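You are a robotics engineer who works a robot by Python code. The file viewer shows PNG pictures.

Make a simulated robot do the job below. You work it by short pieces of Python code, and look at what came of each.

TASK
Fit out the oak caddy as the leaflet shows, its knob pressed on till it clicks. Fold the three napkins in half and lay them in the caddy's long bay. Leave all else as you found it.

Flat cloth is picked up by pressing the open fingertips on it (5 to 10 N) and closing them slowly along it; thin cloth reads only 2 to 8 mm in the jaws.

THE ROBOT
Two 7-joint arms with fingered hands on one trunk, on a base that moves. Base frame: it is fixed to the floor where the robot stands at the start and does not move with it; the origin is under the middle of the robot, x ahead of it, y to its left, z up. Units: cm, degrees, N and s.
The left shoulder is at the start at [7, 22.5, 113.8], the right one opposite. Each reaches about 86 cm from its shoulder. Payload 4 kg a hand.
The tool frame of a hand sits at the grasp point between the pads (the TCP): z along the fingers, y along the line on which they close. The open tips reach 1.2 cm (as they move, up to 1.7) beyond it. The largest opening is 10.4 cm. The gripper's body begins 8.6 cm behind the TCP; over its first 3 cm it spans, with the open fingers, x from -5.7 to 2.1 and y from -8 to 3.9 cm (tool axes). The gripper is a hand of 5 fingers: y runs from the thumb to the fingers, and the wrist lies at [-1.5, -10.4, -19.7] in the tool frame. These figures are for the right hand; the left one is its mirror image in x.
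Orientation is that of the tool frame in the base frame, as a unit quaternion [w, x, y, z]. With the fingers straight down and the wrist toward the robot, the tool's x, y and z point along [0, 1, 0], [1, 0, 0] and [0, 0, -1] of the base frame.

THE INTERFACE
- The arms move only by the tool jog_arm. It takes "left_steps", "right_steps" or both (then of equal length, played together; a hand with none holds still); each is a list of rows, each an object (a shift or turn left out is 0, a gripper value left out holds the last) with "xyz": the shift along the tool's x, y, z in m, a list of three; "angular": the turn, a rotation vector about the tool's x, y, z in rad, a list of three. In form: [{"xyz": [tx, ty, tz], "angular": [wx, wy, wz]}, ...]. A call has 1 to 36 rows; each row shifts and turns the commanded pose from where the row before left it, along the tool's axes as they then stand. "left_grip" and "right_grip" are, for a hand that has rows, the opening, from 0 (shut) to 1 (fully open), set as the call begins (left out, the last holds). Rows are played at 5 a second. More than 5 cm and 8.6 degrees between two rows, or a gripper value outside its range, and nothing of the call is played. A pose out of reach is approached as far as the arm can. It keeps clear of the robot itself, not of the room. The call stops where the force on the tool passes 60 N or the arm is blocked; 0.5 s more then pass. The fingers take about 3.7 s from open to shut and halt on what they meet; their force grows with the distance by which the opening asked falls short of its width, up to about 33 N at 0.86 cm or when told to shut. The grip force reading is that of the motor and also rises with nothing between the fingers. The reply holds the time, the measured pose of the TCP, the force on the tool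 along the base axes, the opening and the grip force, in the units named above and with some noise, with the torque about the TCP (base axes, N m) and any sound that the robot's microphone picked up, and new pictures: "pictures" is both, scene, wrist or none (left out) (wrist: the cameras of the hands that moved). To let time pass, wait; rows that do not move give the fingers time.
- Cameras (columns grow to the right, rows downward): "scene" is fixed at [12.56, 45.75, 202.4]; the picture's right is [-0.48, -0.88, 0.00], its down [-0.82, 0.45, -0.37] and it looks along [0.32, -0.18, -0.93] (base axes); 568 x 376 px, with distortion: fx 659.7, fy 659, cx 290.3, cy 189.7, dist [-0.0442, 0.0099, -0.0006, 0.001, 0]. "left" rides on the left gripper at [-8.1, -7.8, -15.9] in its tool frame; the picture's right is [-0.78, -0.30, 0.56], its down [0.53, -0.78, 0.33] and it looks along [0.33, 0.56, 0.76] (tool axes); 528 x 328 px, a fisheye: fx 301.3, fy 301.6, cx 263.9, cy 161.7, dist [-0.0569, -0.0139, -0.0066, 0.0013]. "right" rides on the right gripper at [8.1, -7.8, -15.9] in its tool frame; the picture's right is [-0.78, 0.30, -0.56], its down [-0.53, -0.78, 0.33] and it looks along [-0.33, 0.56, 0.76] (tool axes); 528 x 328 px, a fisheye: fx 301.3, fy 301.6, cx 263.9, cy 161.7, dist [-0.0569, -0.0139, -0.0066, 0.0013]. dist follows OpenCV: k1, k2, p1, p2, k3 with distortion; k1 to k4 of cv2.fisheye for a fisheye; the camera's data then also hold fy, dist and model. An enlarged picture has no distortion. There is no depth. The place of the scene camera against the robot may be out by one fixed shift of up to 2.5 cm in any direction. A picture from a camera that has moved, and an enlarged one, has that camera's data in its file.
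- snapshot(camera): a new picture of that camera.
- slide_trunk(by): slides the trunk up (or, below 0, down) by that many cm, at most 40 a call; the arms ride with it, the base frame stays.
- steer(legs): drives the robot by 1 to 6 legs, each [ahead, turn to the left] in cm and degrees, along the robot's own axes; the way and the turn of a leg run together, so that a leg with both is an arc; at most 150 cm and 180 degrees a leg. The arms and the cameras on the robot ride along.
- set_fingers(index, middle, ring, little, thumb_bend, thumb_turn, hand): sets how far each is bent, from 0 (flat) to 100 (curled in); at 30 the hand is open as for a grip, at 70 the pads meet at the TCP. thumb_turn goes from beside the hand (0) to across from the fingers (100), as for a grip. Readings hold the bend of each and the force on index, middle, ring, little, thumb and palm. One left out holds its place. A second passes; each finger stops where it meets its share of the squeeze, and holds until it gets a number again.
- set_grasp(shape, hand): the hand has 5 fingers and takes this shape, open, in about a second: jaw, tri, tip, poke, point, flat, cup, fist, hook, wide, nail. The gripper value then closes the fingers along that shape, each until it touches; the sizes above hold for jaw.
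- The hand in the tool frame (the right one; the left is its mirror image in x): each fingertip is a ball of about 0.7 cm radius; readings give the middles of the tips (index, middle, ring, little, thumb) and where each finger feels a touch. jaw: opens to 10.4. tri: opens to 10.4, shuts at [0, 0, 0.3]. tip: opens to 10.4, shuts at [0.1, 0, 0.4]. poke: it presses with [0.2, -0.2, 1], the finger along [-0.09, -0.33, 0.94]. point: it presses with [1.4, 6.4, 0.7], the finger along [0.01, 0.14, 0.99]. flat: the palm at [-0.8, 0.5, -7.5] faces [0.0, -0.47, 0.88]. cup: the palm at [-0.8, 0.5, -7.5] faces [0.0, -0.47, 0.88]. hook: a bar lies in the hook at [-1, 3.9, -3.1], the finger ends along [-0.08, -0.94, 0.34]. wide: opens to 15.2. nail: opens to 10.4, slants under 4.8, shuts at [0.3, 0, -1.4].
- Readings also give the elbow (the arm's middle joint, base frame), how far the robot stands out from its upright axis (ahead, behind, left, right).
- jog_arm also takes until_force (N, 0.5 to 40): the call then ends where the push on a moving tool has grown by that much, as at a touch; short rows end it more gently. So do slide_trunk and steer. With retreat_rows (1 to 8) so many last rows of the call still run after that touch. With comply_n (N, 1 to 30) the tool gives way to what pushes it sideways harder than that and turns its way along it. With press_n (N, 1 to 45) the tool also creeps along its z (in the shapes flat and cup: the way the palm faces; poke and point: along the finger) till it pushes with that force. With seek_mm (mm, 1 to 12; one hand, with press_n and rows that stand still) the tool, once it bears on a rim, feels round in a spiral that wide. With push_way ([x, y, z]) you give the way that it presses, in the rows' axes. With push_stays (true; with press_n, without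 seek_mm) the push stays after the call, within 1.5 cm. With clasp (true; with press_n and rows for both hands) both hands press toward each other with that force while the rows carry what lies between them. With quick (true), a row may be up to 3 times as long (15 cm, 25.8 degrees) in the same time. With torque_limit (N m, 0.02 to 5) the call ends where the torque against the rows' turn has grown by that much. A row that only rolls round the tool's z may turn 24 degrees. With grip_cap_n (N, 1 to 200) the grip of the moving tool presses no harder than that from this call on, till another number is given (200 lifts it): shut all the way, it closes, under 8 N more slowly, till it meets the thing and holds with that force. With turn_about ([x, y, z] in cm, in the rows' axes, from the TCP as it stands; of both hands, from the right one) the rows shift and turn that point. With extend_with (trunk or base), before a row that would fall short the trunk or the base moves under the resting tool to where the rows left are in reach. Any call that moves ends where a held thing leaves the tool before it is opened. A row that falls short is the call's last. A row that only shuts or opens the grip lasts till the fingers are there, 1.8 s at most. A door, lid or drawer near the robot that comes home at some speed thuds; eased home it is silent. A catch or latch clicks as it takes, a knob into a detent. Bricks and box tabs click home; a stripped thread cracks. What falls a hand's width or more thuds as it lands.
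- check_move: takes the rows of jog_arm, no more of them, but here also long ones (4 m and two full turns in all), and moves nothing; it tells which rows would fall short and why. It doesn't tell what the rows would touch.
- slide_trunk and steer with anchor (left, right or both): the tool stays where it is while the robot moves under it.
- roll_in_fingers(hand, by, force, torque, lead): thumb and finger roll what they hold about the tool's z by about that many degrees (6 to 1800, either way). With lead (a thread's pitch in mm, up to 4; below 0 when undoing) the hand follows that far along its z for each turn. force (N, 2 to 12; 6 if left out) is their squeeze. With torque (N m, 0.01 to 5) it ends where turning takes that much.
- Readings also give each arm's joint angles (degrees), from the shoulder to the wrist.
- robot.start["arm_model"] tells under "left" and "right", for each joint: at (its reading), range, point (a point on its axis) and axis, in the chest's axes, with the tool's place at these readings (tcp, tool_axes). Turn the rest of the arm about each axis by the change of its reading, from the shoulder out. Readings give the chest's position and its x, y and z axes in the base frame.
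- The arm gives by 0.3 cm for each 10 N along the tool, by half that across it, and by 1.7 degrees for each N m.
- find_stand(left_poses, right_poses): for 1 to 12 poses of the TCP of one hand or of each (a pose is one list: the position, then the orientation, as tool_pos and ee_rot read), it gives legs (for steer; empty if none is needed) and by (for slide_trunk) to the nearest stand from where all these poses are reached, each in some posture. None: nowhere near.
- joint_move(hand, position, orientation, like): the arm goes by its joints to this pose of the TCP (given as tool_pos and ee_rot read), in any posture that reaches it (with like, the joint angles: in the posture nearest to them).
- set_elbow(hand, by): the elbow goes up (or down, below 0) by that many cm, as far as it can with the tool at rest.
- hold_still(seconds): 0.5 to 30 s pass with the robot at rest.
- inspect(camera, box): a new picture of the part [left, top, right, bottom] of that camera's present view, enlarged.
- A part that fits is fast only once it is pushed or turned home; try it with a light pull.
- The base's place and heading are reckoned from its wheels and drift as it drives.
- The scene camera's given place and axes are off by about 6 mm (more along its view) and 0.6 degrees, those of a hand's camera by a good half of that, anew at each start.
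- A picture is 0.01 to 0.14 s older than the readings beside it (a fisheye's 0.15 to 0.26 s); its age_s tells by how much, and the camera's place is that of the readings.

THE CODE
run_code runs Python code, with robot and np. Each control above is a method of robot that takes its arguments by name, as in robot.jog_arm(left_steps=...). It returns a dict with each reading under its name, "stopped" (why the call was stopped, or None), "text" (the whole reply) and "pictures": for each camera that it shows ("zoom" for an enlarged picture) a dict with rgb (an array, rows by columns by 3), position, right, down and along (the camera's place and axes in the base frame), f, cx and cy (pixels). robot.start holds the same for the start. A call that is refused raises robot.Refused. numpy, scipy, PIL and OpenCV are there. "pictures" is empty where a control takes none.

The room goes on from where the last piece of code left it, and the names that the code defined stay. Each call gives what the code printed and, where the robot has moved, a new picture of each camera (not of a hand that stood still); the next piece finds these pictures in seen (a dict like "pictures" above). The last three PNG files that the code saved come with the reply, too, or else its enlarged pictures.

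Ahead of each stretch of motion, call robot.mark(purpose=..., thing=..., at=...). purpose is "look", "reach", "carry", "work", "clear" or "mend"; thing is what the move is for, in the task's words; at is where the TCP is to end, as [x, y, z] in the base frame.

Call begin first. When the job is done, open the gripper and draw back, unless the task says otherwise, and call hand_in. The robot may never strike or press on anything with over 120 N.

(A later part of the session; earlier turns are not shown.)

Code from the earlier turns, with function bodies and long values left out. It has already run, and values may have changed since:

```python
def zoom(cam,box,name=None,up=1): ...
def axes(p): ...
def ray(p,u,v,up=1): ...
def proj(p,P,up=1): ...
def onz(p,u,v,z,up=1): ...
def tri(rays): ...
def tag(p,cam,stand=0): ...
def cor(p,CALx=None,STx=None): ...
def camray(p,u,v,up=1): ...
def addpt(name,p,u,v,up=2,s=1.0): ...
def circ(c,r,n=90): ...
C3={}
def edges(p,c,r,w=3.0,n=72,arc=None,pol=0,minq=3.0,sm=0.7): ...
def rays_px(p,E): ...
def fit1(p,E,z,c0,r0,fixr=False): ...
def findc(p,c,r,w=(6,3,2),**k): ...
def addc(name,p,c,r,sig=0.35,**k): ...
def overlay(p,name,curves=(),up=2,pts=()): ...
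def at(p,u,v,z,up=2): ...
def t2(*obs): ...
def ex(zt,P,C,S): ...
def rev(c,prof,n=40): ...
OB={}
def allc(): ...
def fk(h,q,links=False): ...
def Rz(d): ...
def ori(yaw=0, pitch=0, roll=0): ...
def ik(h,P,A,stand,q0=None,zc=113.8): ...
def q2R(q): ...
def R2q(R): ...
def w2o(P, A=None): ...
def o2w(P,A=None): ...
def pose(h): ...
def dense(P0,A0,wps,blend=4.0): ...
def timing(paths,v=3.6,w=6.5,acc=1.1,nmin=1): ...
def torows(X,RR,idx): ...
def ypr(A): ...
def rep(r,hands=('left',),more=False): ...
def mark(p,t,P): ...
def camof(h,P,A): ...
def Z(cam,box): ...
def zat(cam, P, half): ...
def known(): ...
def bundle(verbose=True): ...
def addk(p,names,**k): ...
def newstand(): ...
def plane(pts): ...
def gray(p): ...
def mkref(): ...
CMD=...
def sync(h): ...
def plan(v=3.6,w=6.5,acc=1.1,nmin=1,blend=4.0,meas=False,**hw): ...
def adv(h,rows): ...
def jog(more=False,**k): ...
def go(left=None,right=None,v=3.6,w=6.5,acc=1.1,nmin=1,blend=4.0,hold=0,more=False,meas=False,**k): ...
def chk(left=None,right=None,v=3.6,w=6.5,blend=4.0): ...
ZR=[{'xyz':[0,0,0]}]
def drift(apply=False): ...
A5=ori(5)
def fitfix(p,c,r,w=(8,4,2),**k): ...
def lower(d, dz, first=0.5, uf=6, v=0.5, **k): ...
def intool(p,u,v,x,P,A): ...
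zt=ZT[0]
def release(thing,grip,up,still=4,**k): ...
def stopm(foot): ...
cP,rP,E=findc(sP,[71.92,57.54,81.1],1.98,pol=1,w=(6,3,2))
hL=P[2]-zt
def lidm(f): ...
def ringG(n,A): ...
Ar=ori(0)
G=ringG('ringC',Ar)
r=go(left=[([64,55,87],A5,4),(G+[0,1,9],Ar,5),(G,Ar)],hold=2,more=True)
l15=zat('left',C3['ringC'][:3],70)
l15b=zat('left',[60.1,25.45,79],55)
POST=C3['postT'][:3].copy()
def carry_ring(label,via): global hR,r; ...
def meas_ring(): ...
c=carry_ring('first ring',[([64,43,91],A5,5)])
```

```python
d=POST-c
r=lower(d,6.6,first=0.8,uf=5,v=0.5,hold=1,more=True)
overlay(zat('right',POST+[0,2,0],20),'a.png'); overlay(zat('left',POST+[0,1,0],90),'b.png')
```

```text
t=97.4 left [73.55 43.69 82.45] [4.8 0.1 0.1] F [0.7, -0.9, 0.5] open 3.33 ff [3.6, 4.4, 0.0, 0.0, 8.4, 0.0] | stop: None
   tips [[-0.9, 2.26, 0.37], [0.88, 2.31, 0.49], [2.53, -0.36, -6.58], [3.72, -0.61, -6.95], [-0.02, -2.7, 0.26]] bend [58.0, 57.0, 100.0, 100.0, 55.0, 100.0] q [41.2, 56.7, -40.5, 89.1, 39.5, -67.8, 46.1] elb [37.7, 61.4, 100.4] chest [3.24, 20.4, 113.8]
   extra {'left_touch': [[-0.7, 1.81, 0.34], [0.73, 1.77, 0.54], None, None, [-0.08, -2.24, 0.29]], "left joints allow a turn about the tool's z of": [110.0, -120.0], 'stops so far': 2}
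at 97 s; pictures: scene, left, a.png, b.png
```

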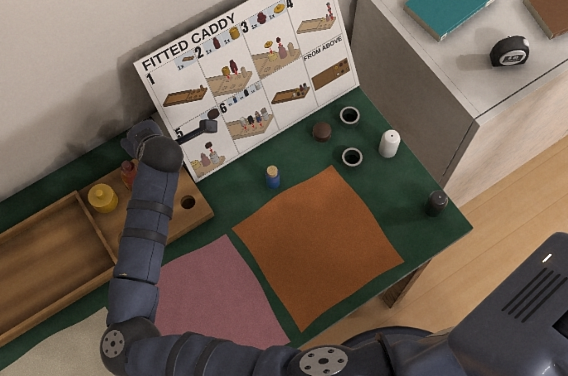

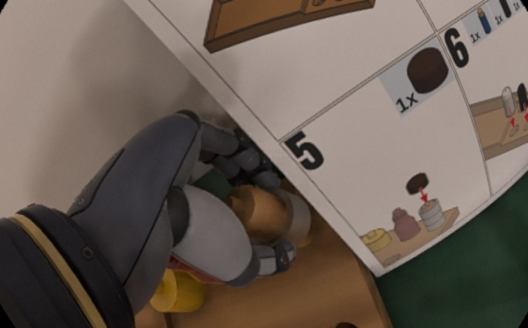

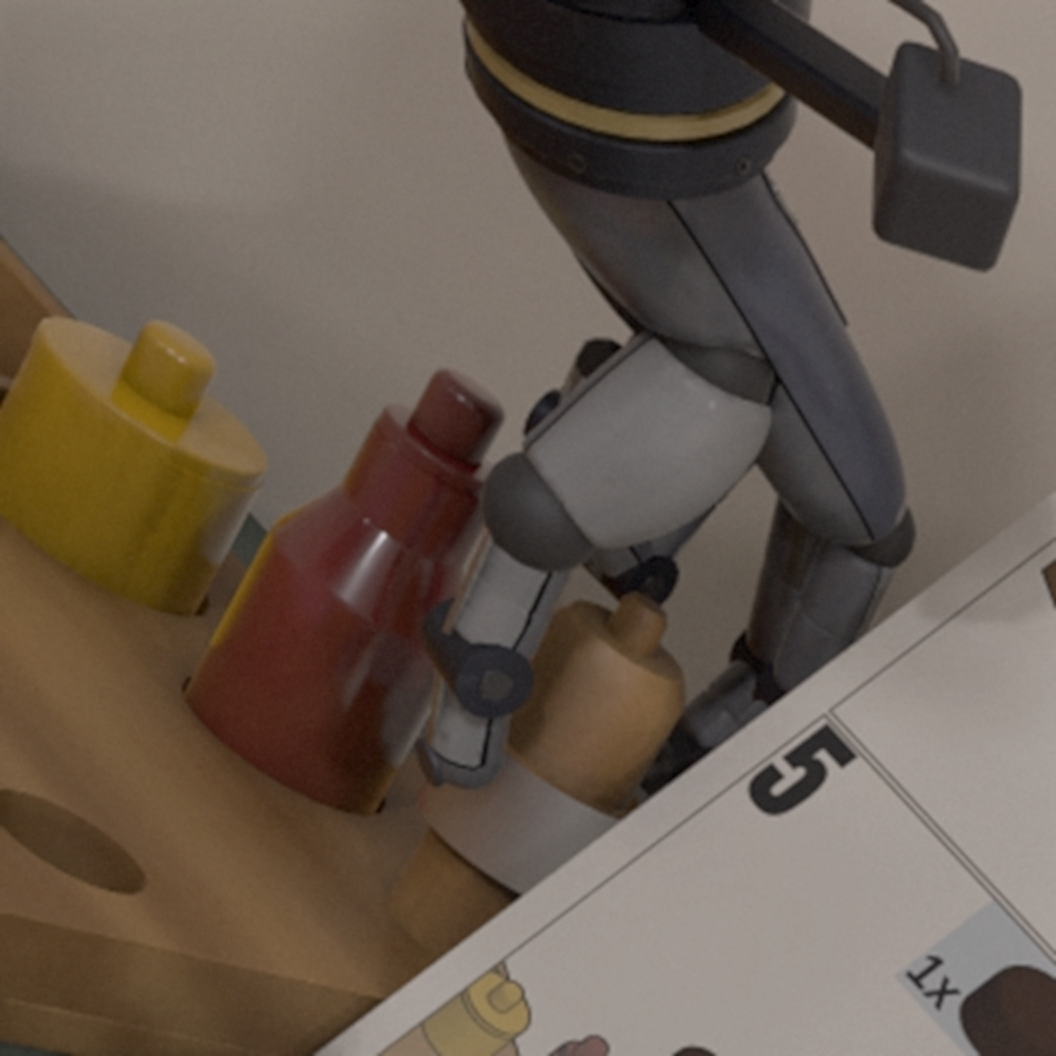

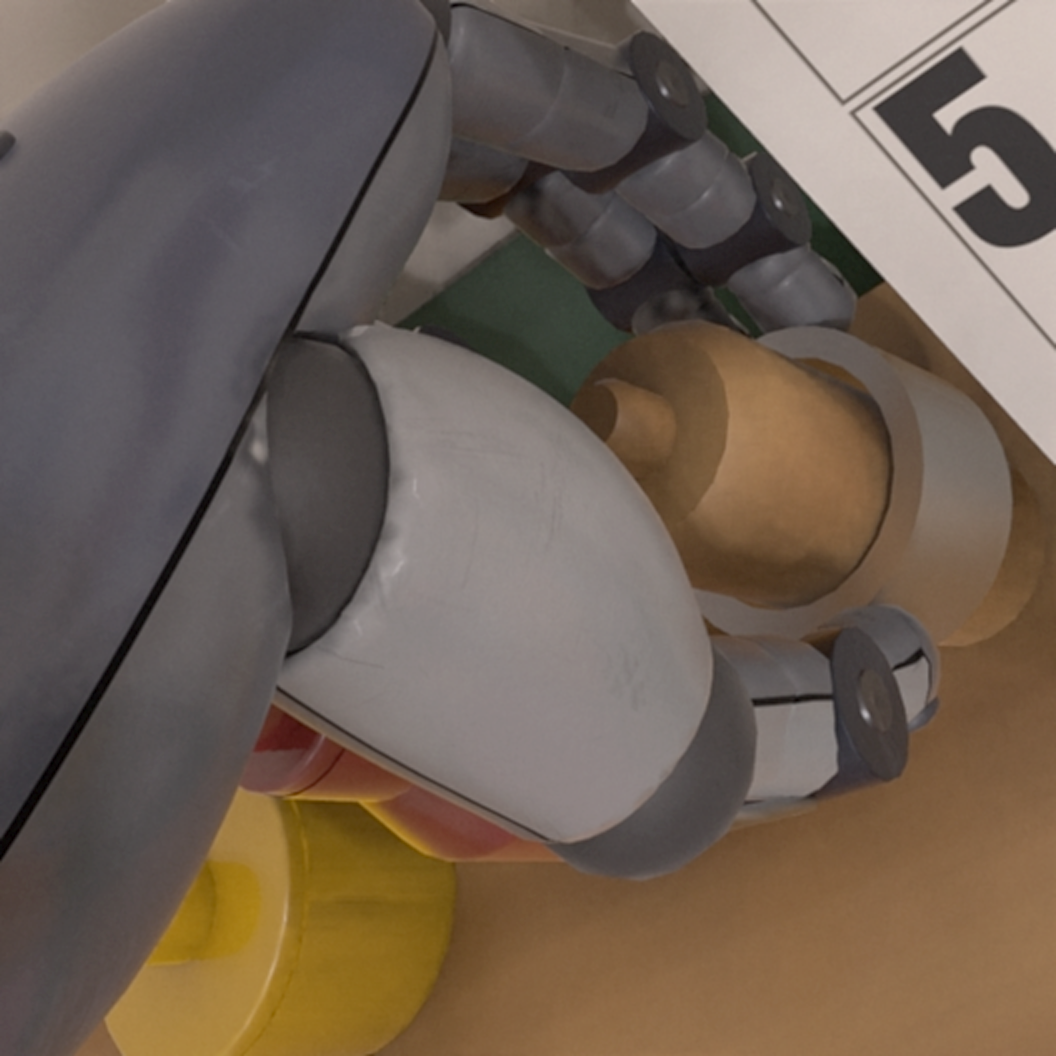

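```python
r=lower([-0.03,0],0.9,first=0.4,uf=5,v=0.4)
P,A=o2w(*CMD['left'])
r=release('first ring',0.55,7.7,still=4)
print([ (k,r[k]) for k in r if 'sound' in k or 'hear' in k])
Ar=ori(-12); G=ringG('ringB',Ar)
mark('reach','second ring',G)
wp=[([64,42,90.5],A5,5),(G+[0,2,10],Ar,6),(G,Ar)]
r=go(left=wp,hold=2,more=True)
overlay(zat('left',C3['ringB'][:3],70),'a.png',known()); overlay(zat('scene',[73,47,82],32),'b.png')
```

```text
t=98.5 left [73.52 43.75 81.55] [4.8 0.1 0.1] F [1.3, -1.2, -0.6] open 3.3 ff [3.5, 4.5, 0.0, 0.0, 8.3, 0.0] | stop: None
   extra {'left_touch': [[-0.67, 1.77, 0.47], [0.78, 1.81, 0.43], None, None, [-0.13, -2.21, 0.27]], "left joints allow a turn about the tool's z of": [100.0, -120.0], 'stops so far': 2}
t=102.1 left [73.5  43.72 89.23] [4.8 0.1 0.1] F [1.2, -2.8, -0.2] open 5.71 ff [0.0, 0.0, 0.1, 0.0, 0.0, 0.0] | stop: None
   extra {"left joints allow a turn about the tool's z of": [110.0, -130.0], 'stops so far': 2}
[]
t=106.1 left [56.24  8.62 77.17] [-11.9  -0.2  -0.1] F [1.6, -1.1, -0.2] open 5.71 ff [0.1, 0.1, 0.0, 0.1, 0.0, 0.0] | stop: None
   tips [[-0.89, 3.42, 0.42], [0.91, 3.6, 0.36], [2.47, -0.72, -5.62], [3.75, -0.88, -6.15], [0.03, -3.65, 0.27]] bend [48.0, 48.0, 95.0, 96.0, 48.0, 100.0] q [46.0, 20.7, -65.7, 99.9, 15.7, -87.6, 68.9] elb [41.7, 42.4, 92.5] chest [3.23, 20.39, 113.79]
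   extra {'left_mean force': [1.17, -0.98, -0.33], 'right_mean force': [-0.92, -1.44, -0.36], "left joints allow a turn about the tool's z of": [210.0, -120.0], 'stops so far': 2}
at 106 s; pictures: scene, left, a.png, b.png
```

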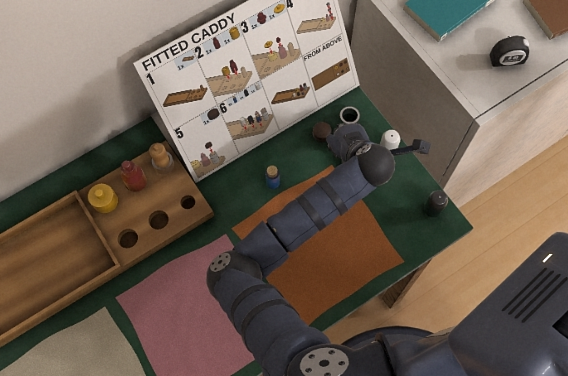

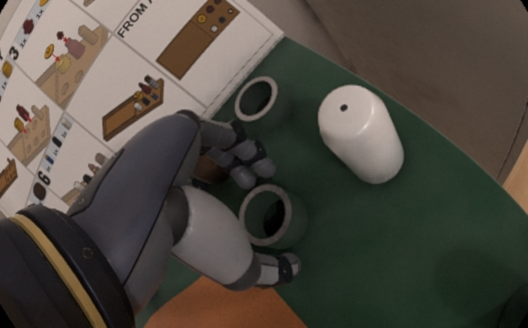

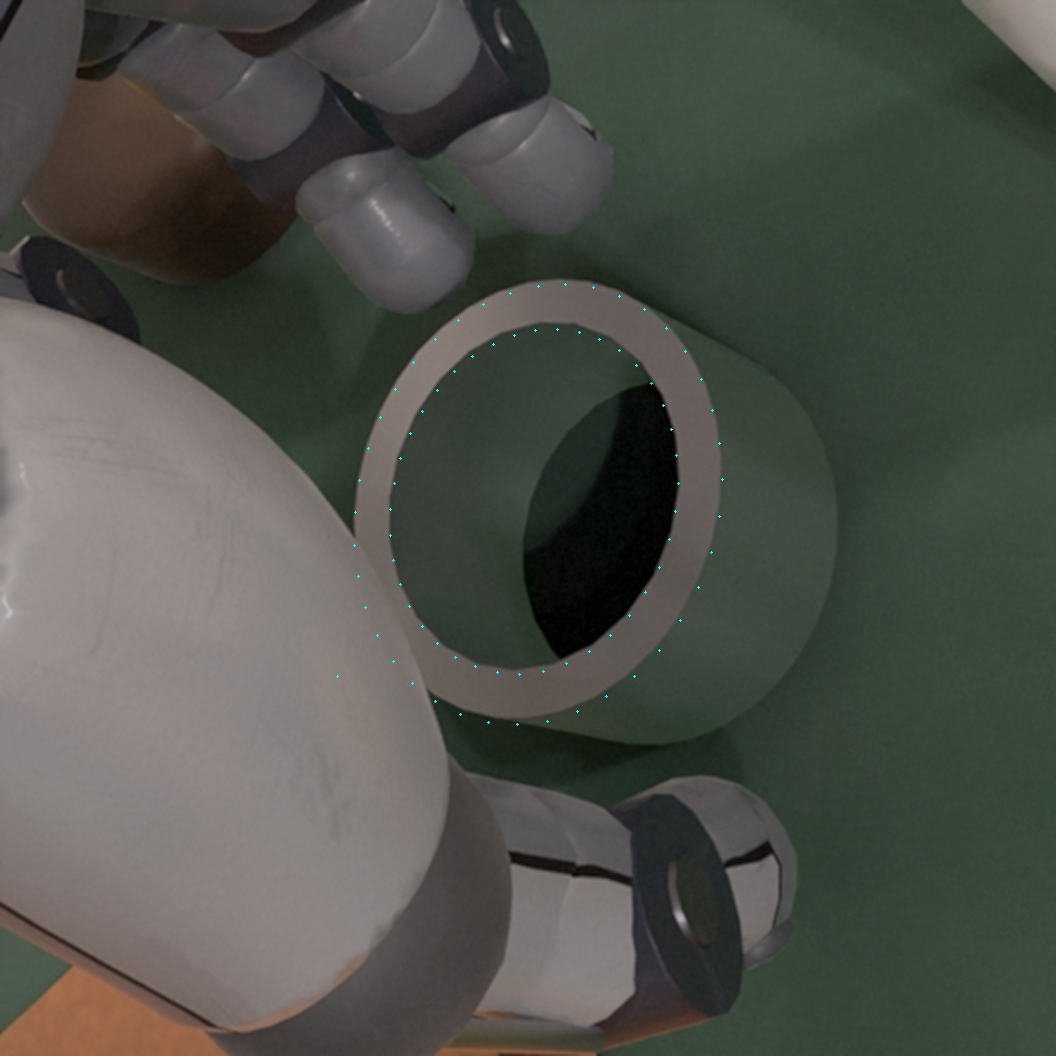

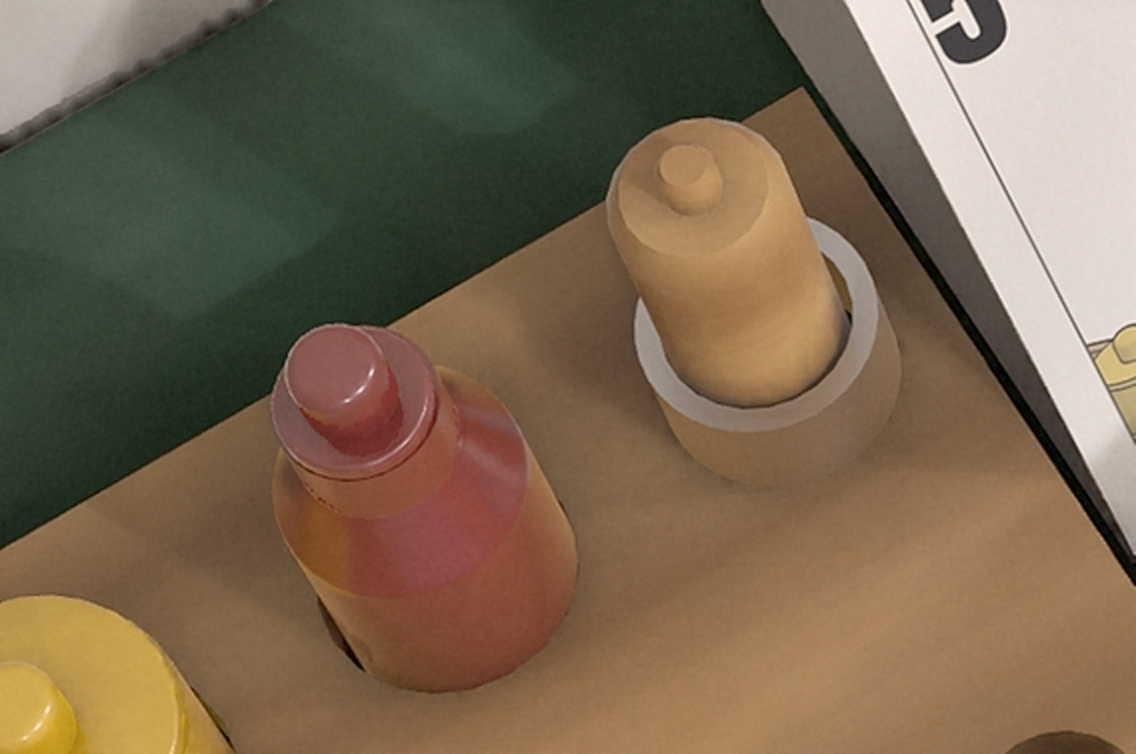

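```python
c=carry_ring('second ring',[([63,43,91],A5,6)])
```

```text
t=107.8 left [56.26  8.62 77.19] [-11.9  -0.2  -0.1] F [1.5, -1.0, -0.2] open 3.43 ff [4.7, 3.9, 0.0, 0.0, 8.6, 0.0] | stop: None
   tips [[-0.87, 2.11, 0.41], [0.91, 2.44, 0.32], [2.54, -0.67, -5.96], [3.65, -0.7, -6.6], [0.01, -2.68, 0.31]] bend [59.0, 57.0, 98.0, 99.0, 55.0, 100.0] q [46.0, 20.7, -65.7, 99.9, 15.7, -87.6, 68.9] elb [41.7, 42.4, 92.5] chest [3.24, 20.39, 113.79]
   extra {'left_mean force': [1.59, -1.06, -0.19], 'left_touch': [[-0.71, 1.7, 0.38], [0.84, 1.82, 0.39], None, None, [0.05, -2.21, 0.3]], 'right_mean force': [-0.93, -1.44, -0.37], "left joints allow a turn about the tool's z of": [210.0, -120.0], 'stops so far': 2}
t=112.2 left [73.43 43.66 88.89] [ 4.8 -0.1 -0.1] F [1.0, -0.4, -0.5] open 3.33 ff [4.9, 4.2, 0.1, 0.0, 9.4, 0.0] | stop: None
   tips [[-0.77, 2.15, 0.38], [0.91, 2.44, 0.32], [2.47, -0.36, -6.55], [3.72, -0.56, -7.03], [0.01, -2.68, 0.31]] bend [59.0, 57.0, 100.0, 100.0, 55.0, 100.0] q [46.8, 58.3, -38.3, 92.4, 43.7, -75.9, 43.8] elb [38.5, 61.7, 102.3] chest [3.24, 20.4, 113.77]
   extra {'left_mean force': [1.06, -0.55, -0.85], 'left_touch': [[-0.58, 1.64, 0.44], [0.93, 1.91, 0.45], None, None, [0.12, -2.25, 0.29]], 'right_mean force': [-0.74, -0.67, -0.13], "left joints allow a turn about the tool's z of": [110.0, -130.0], 'stops so far': 2}
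ring top [73.3  43.94 89.23] 1.67 post [73.4  43.82 85.68] in tool [ 0.28 -0.11 -0.34]
at 112 s; pictures: scene, left, a.png, b.png
```

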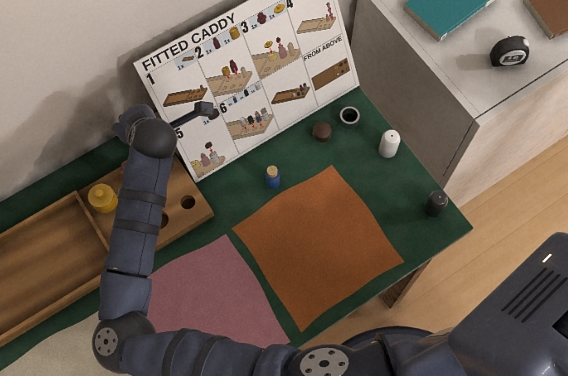

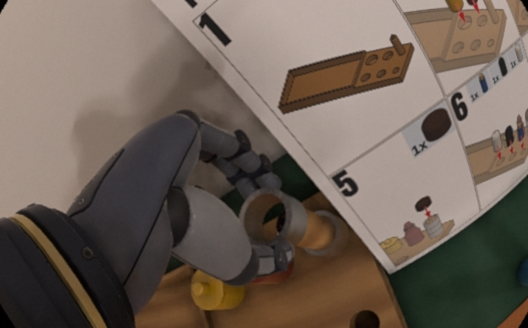

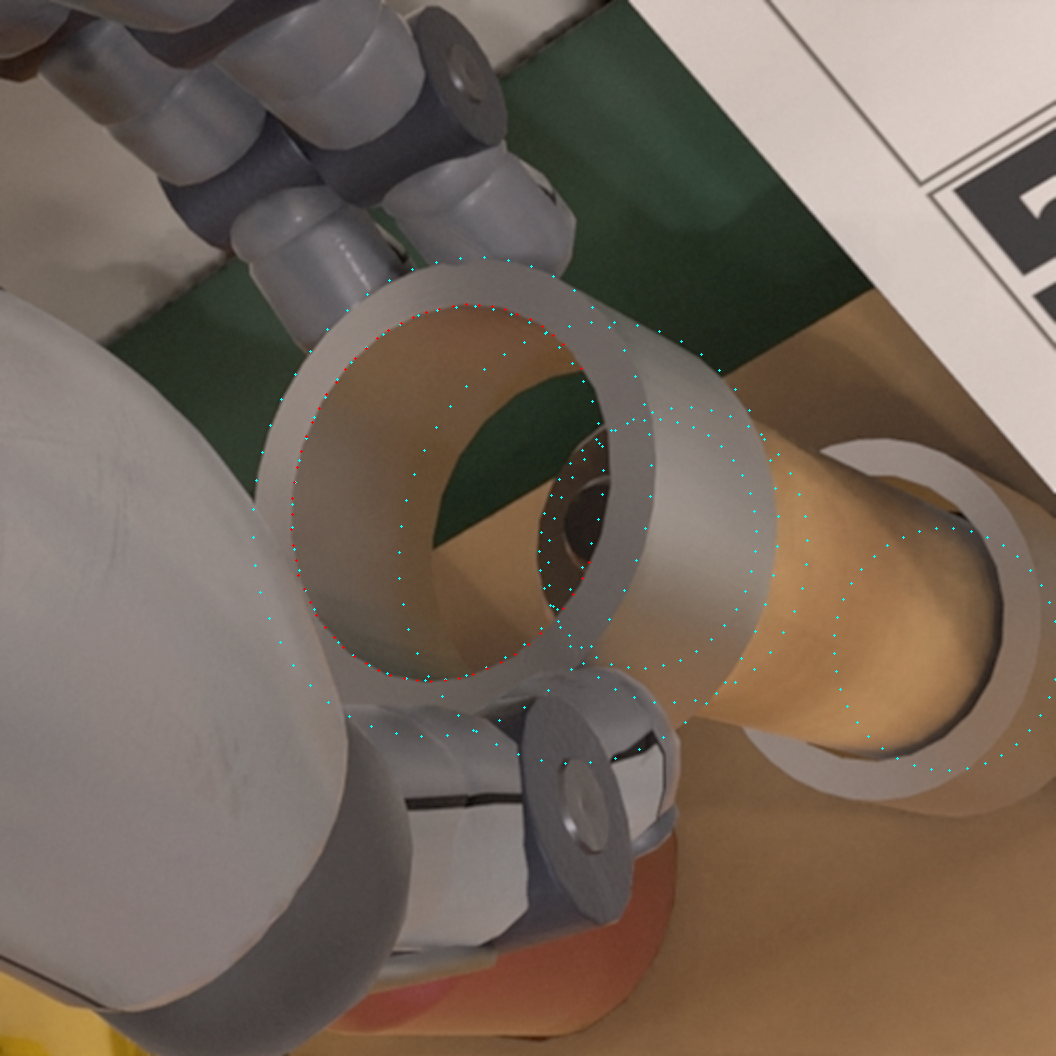

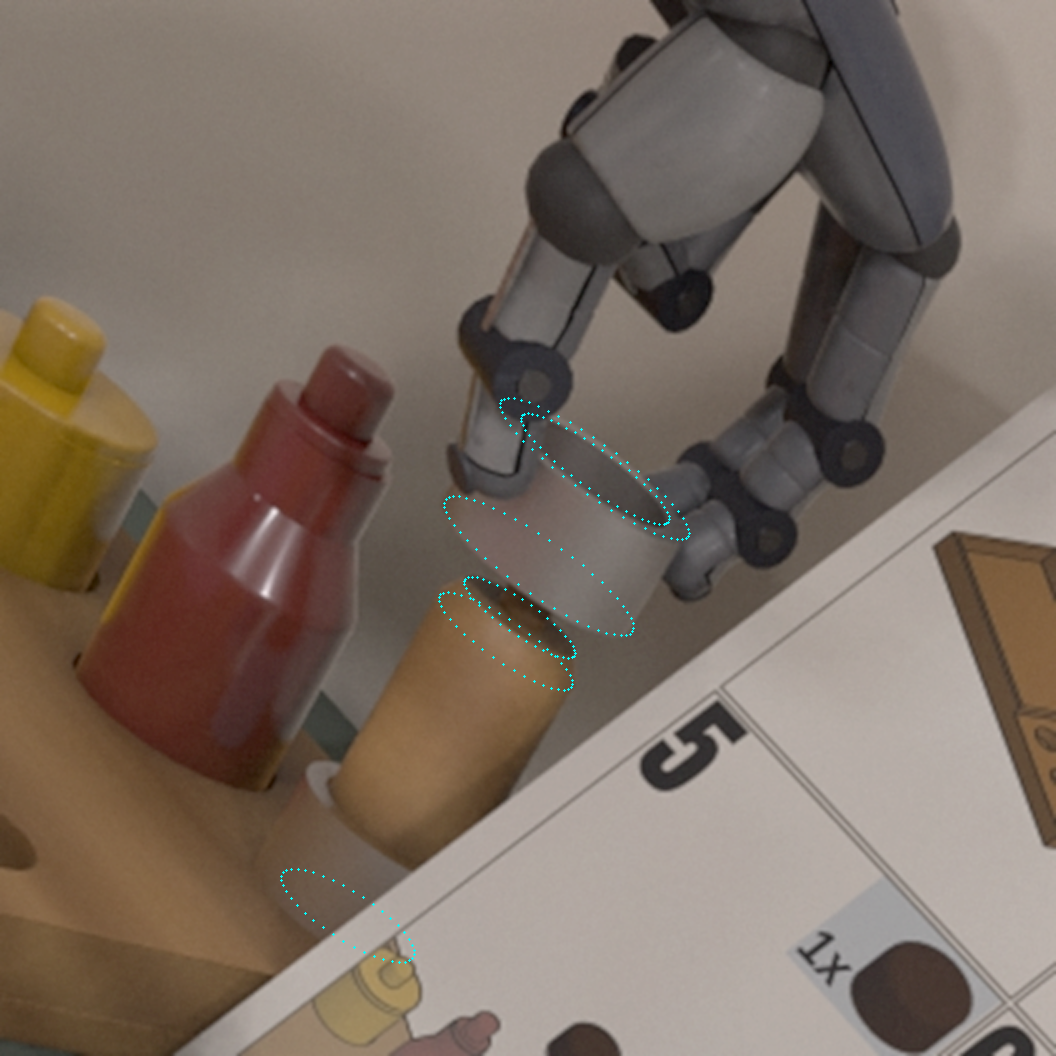

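```python
P,A=pose('left'); dz=(P[2]-hR)-80.33
r=lower(POST-c-[0.03,0,0],dz,first=0.8,uf=5,v=0.5,more=True)
print('ring foot',pose('left')[0][2]-hR)
assert pose('left')[0][2]-hR<80.8
P,A=o2w(*CMD['left'])
r=release('second ring',0.55,89.3-P[2],still=4)
Ar=ori(-14); G=ringG('ringA',Ar)+[0.03,0.05,0]
mark('reach','third ring',G)
wp=[([64,42,90.5],A5,5),(G+[-1.5,2,10],Ar,5),(G+[0,0,3],Ar,1.5),(G,Ar)]
r=go(left=wp,hold=2,more=True)
overlay(zat('left',C3['ringA'][:3],70),'a.png',known()); overlay(zat('scene',[73,47,82],32),'b.png')
```

```text
t=115.3 left [73.54 43.56 84.21] [ 4.8 -0.1 -0.1] F [1.1, -1.8, 0.5] open 3.33 ff [4.9, 4.2, 0.0, 0.0, 9.4, 0.0] | stop: stopped in row 13 (left hand): the force on the tool changed by as much as was asked; the commanded pose now lies on the row's line, as far along as the tool got
   tips [[-0.77, 2.15, 0.38], [0.89, 2.32, 0.39], [2.47, -0.36, -6.55], [3.72, -0.56, -7.03], [0.01, -2.68, 0.31]] bend [59.0, 58.0, 100.0, 100.0, 55.0, 100.0] q [42.3, 56.9, -39.2, 90.1, 40.6, -70.4, 45.2] elb [37.9, 61.4, 100.7] chest [3.23, 20.4, 113.77]
   extra {'left_touch': [[-0.65, 1.7, 0.42], [0.93, 1.94, 0.35], None, None, [0.09, -2.2, 0.28]], "left joints allow a turn about the tool's z of": [110.0, -120.0], 'stops so far': 2, 'stopped in row 13 (left hand)': "the force on the tool changed by as much as was asked; the commanded pose now lies on the row's line, as far along as the tool got"}
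ring foot 82.16212197804086
Traceback (most recent call last):
  File "code55", line 5, in <module>
    assert pose('left')[0][2]-hR<80.8
           ^^^^^^^^^^^^^^^^^^^^^^^^^^
AssertionError
at 115 s; pictures: scene, left
```

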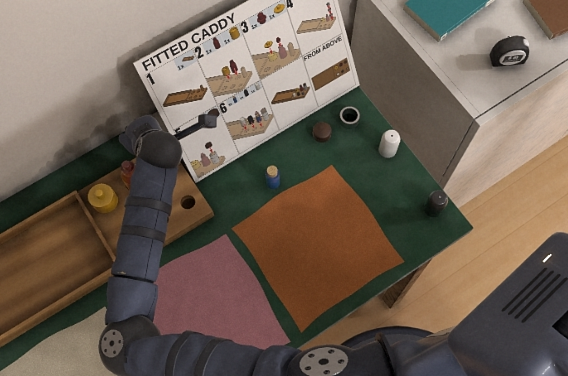

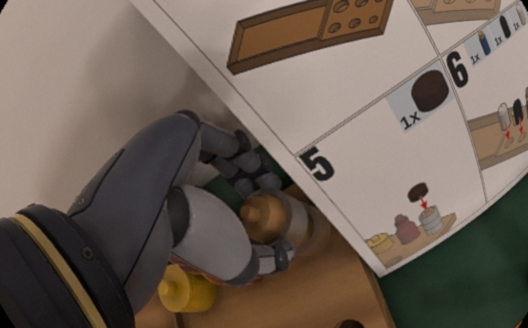

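```python
overlay(zat('right',POST+[0,2,0],20),'a.png'); overlay(zat('left',POST+[0,0,-1],65),'b.png',[circ(POST,1.24,40)])
```

```text
at 115 s; pictures: a.png, b.png
```

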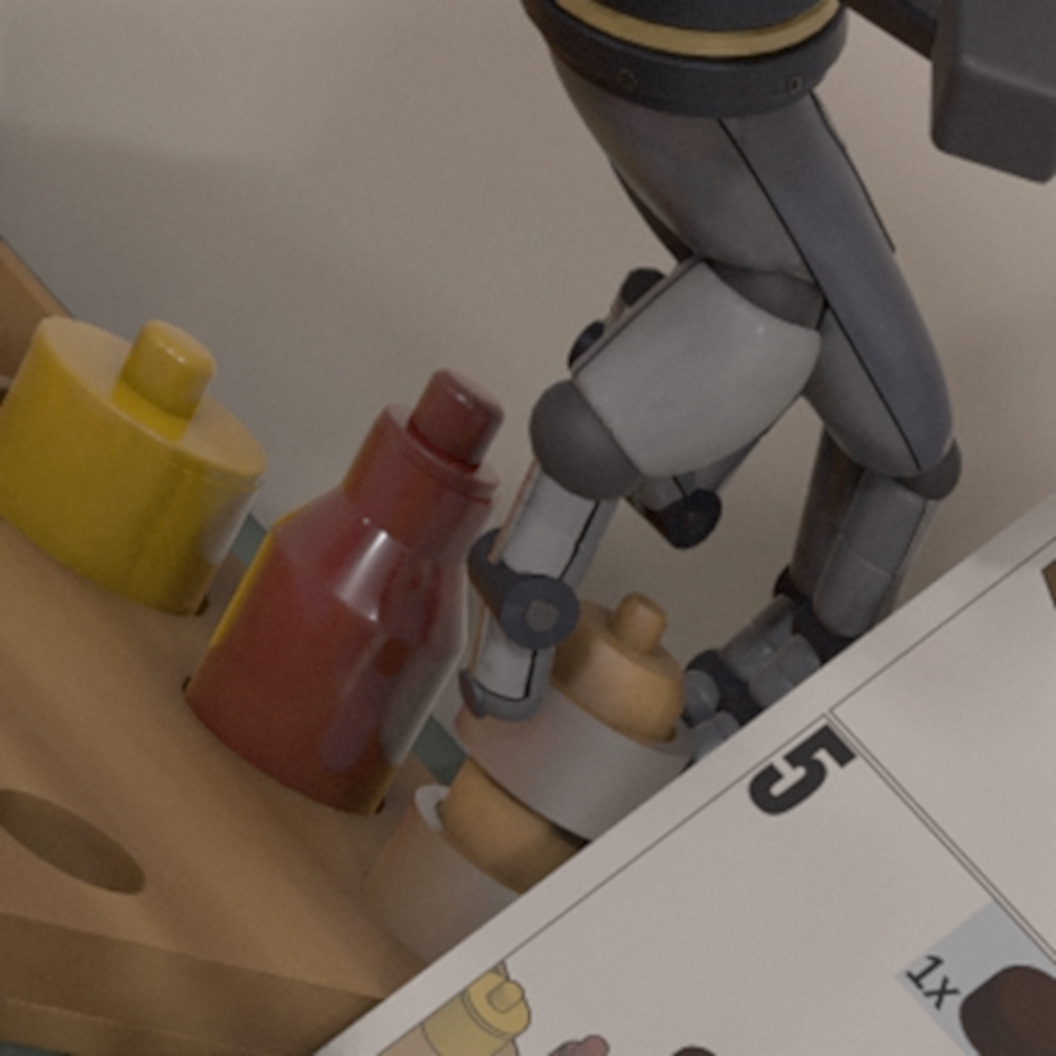

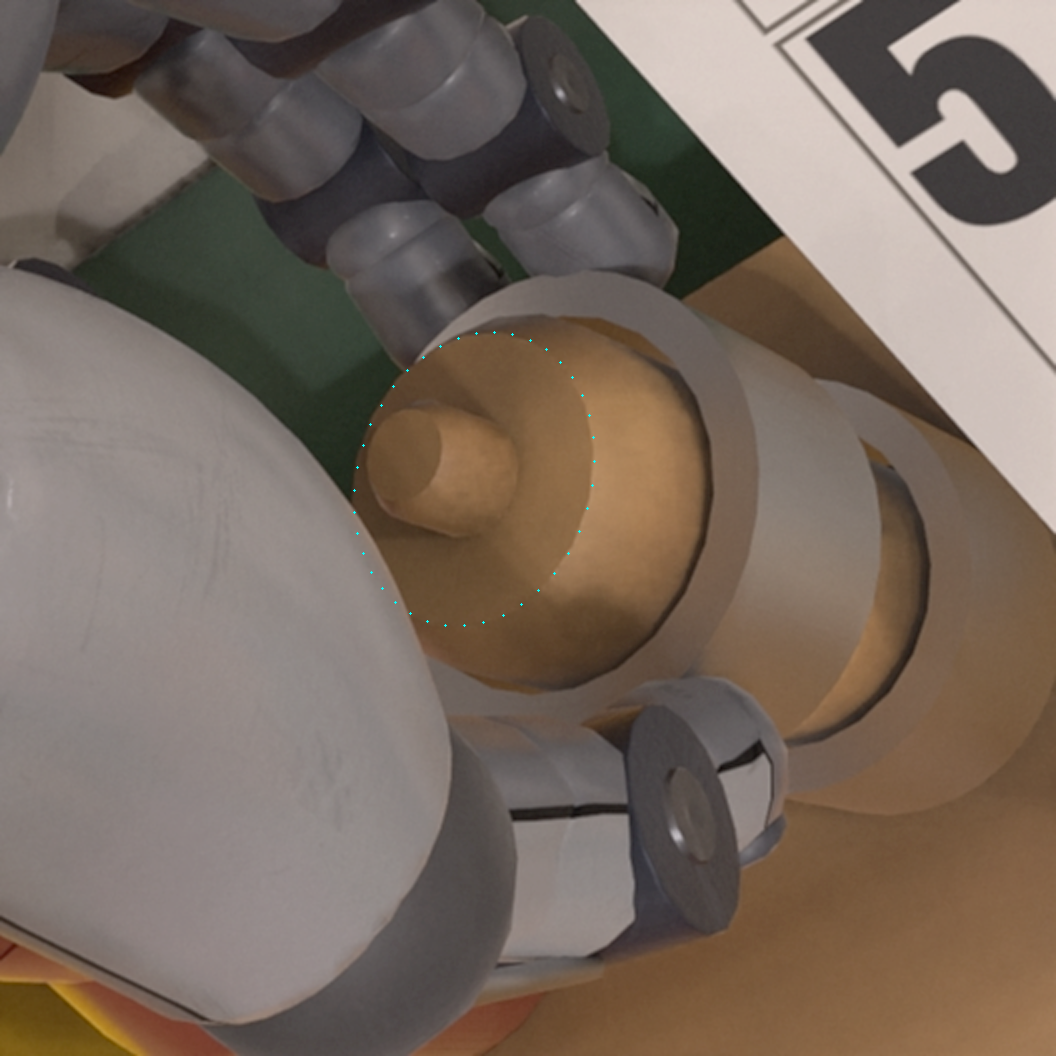

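```python
P,A=pose('left'); dz=(P[2]-hR)-80.33
r=lower([0,0.02],dz,first=0.5,uf=7,v=0.5)
print('ring foot',pose('left')[0][2]-hR)
assert pose('left')[0][2]-hR<80.8
P,A=o2w(*CMD['left'])
r=release('second ring',0.55,89.3-P[2],still=4)
Ar=ori(-14); G=ringG('ringA',Ar)+[0.03,0.05,0]
mark('reach','third ring',G)
wp=[([64,42,90.5],A5,5),(G+[-1.5,2,10],Ar,5),(G+[0,0,3],Ar,1.5),(G,Ar)]
r=go(left=wp,hold=2,more=True)
overlay(zat('left',C3['ringA'][:3],70),'a.png',known()); overlay(zat('scene',[73,47,82],32),'b.png')
```

```text
t=116.9 left [73.59 43.53 82.39] [ 4.8 -0.1 -0.1] F [1.2, -1.7, 0.6] open 3.33 ff [5.1, 4.2, 0.1, 0.0, 9.4, 0.0] | stop: None
   extra {'left_touch': [[-0.62, 1.75, 0.37], [0.83, 1.94, 0.38], None, None, [0.07, -2.21, 0.27]], "left joints allow a turn about the tool's z of": [110.0, -120.0], 'stops so far': 2}
ring foot 80.34212197804086
t=120.6 left [73.54 43.53 89.36] [ 4.8 -0.1 -0.1] F [0.6, -0.5, -0.3] open 5.71 ff [0.0, 0.1, 0.1, 0.0, 0.0, 0.0] | stop: None
   extra {"left joints allow a turn about the tool's z of": [110.0, -130.0], 'stops so far': 2}
t=124.9 left [65.05  4.27 77.22] [-13.6   0.1   0.2] F [0.4, -2.0, 0.7] open 5.71 ff [0.0, 0.0, 0.1, 0.0, 0.0, 0.1] | stop: None
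   tips [[-0.95, 3.54, 0.41], [0.91, 3.59, 0.38], [2.54, -0.65, -5.47], [3.57, -0.75, -6.13], [0.03, -3.7, 0.26]] bend [48.0, 48.0, 95.0, 96.0, 48.0, 100.0] q [52.5, 11.2, -61.5, 75.6, 18.2, -76.1, 57.8] elb [43.3, 36.4, 94.6] chest [3.23, 20.39, 113.76]
   extra {'left_mean force': [0.58, -1.21, 0.48], 'right_mean force': [-0.68, -0.59, -0.15], "left joints allow a turn about the tool's z of": [100.0, -70.0], 'stops so far': 2}
at 125 s; pictures: scene, left, a.png, b.png
```

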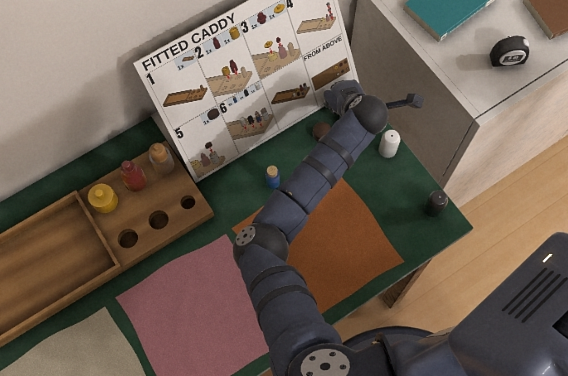

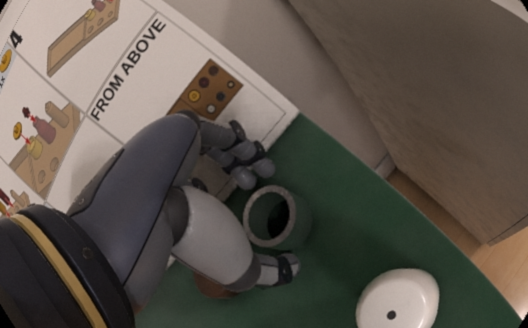

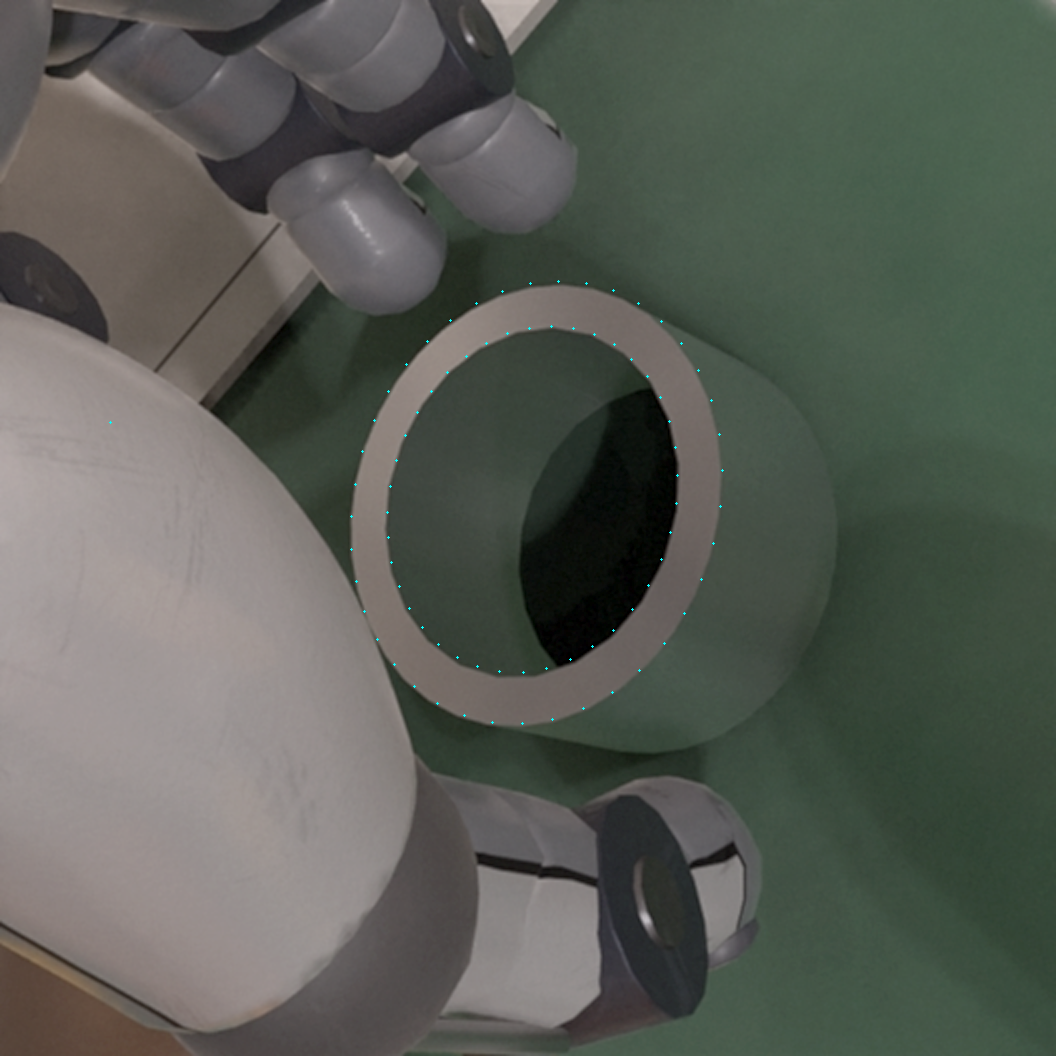

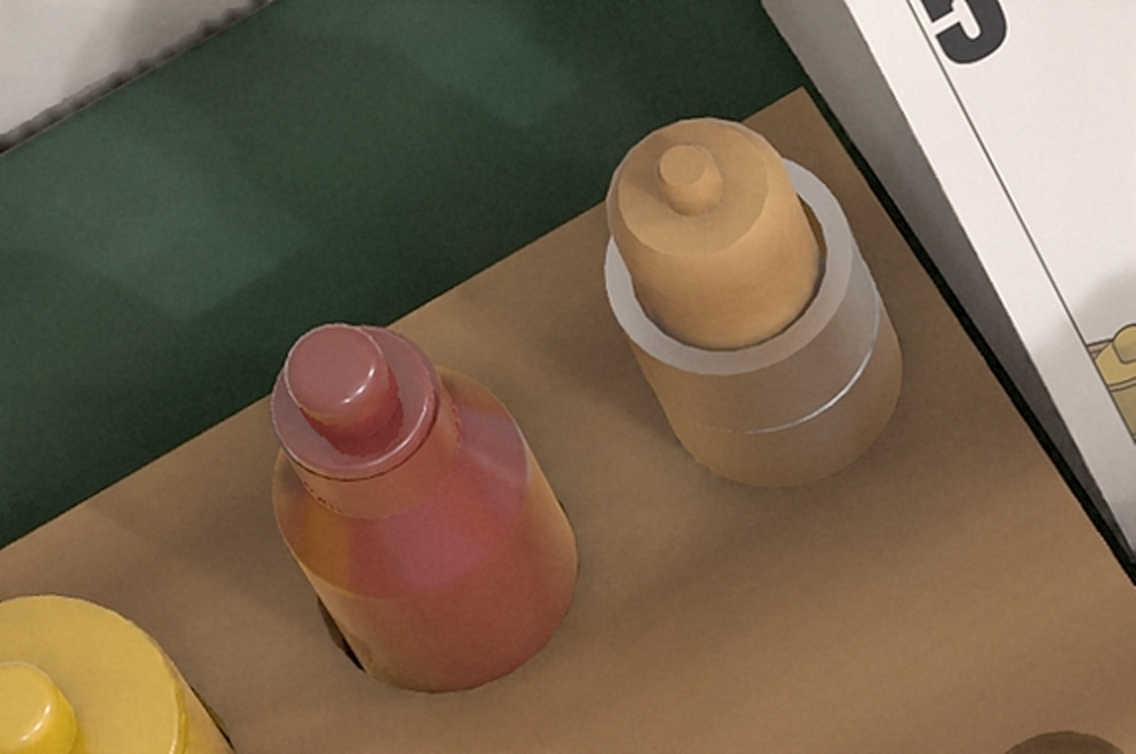

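```python
c=carry_ring('third ring',[([64,43,91],A5,6)])
```

```text
t=126.6 left [65.07  4.28 77.2 ] [-13.6   0.1   0.2] F [0.5, -2.0, 0.7] open 3.43 ff [5.4, 4.3, 0.0, 0.1, 9.6, 0.1] | stop: None
   tips [[-0.88, 2.29, 0.47], [0.85, 2.28, 0.39], [2.48, -0.63, -6.01], [3.66, -0.7, -6.6], [-0.05, -2.71, 0.3]] bend [58.0, 58.0, 98.0, 99.0, 55.0, 100.0] q [52.5, 11.2, -61.5, 75.6, 18.2, -76.1, 57.8] elb [43.3, 36.4, 94.6] chest [3.24, 20.39, 113.76]
   extra {'left_mean force': [0.43, -2.05, 0.71], 'left_touch': [[-0.8, 1.88, 0.41], [0.8, 1.75, 0.44], None, None, [0.0, -2.26, 0.25]], 'right_mean force': [-0.72, -0.58, -0.15], "left joints allow a turn about the tool's z of": [100.0, -70.0], 'stops so far': 2}
t=131.0 left [73.57 43.91 89.  ] [ 4.9 -0.3  0.2] F [-0.4, 0.9, 0.2] open 3.4 ff [5.4, 4.6, 0.0, 0.0, 9.8, 0.0] | stop: None
   tips [[-0.88, 2.29, 0.47], [0.85, 2.28, 0.39], [2.48, -0.45, -6.62], [3.71, -0.5, -7.15], [-0.05, -2.71, 0.3]] bend [58.0, 58.0, 100.0, 100.0, 55.0, 100.0] q [46.6, 57.9, -37.4, 91.9, 43.5, -76.4, 43.0] elb [38.6, 61.6, 102.2] chest [3.24, 20.4, 113.78]
   extra {'left_mean force': [-0.07, 0.87, 0.24], 'left_touch': [[-0.82, 1.81, 0.39], [0.77, 1.79, 0.31], None, None, [0.0, -2.18, 0.28]], 'right_mean force': [-1.18, -0.21, 0.41], "left joints allow a turn about the tool's z of": [110.0, -130.0], 'stops so far': 2}
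ring top [73.5  43.83 89.33] 1.66 post [73.4  43.82 85.68] in tool [-0.08 -0.08 -0.33]
at 131 s; pictures: scene, left, a.png, b.png
```

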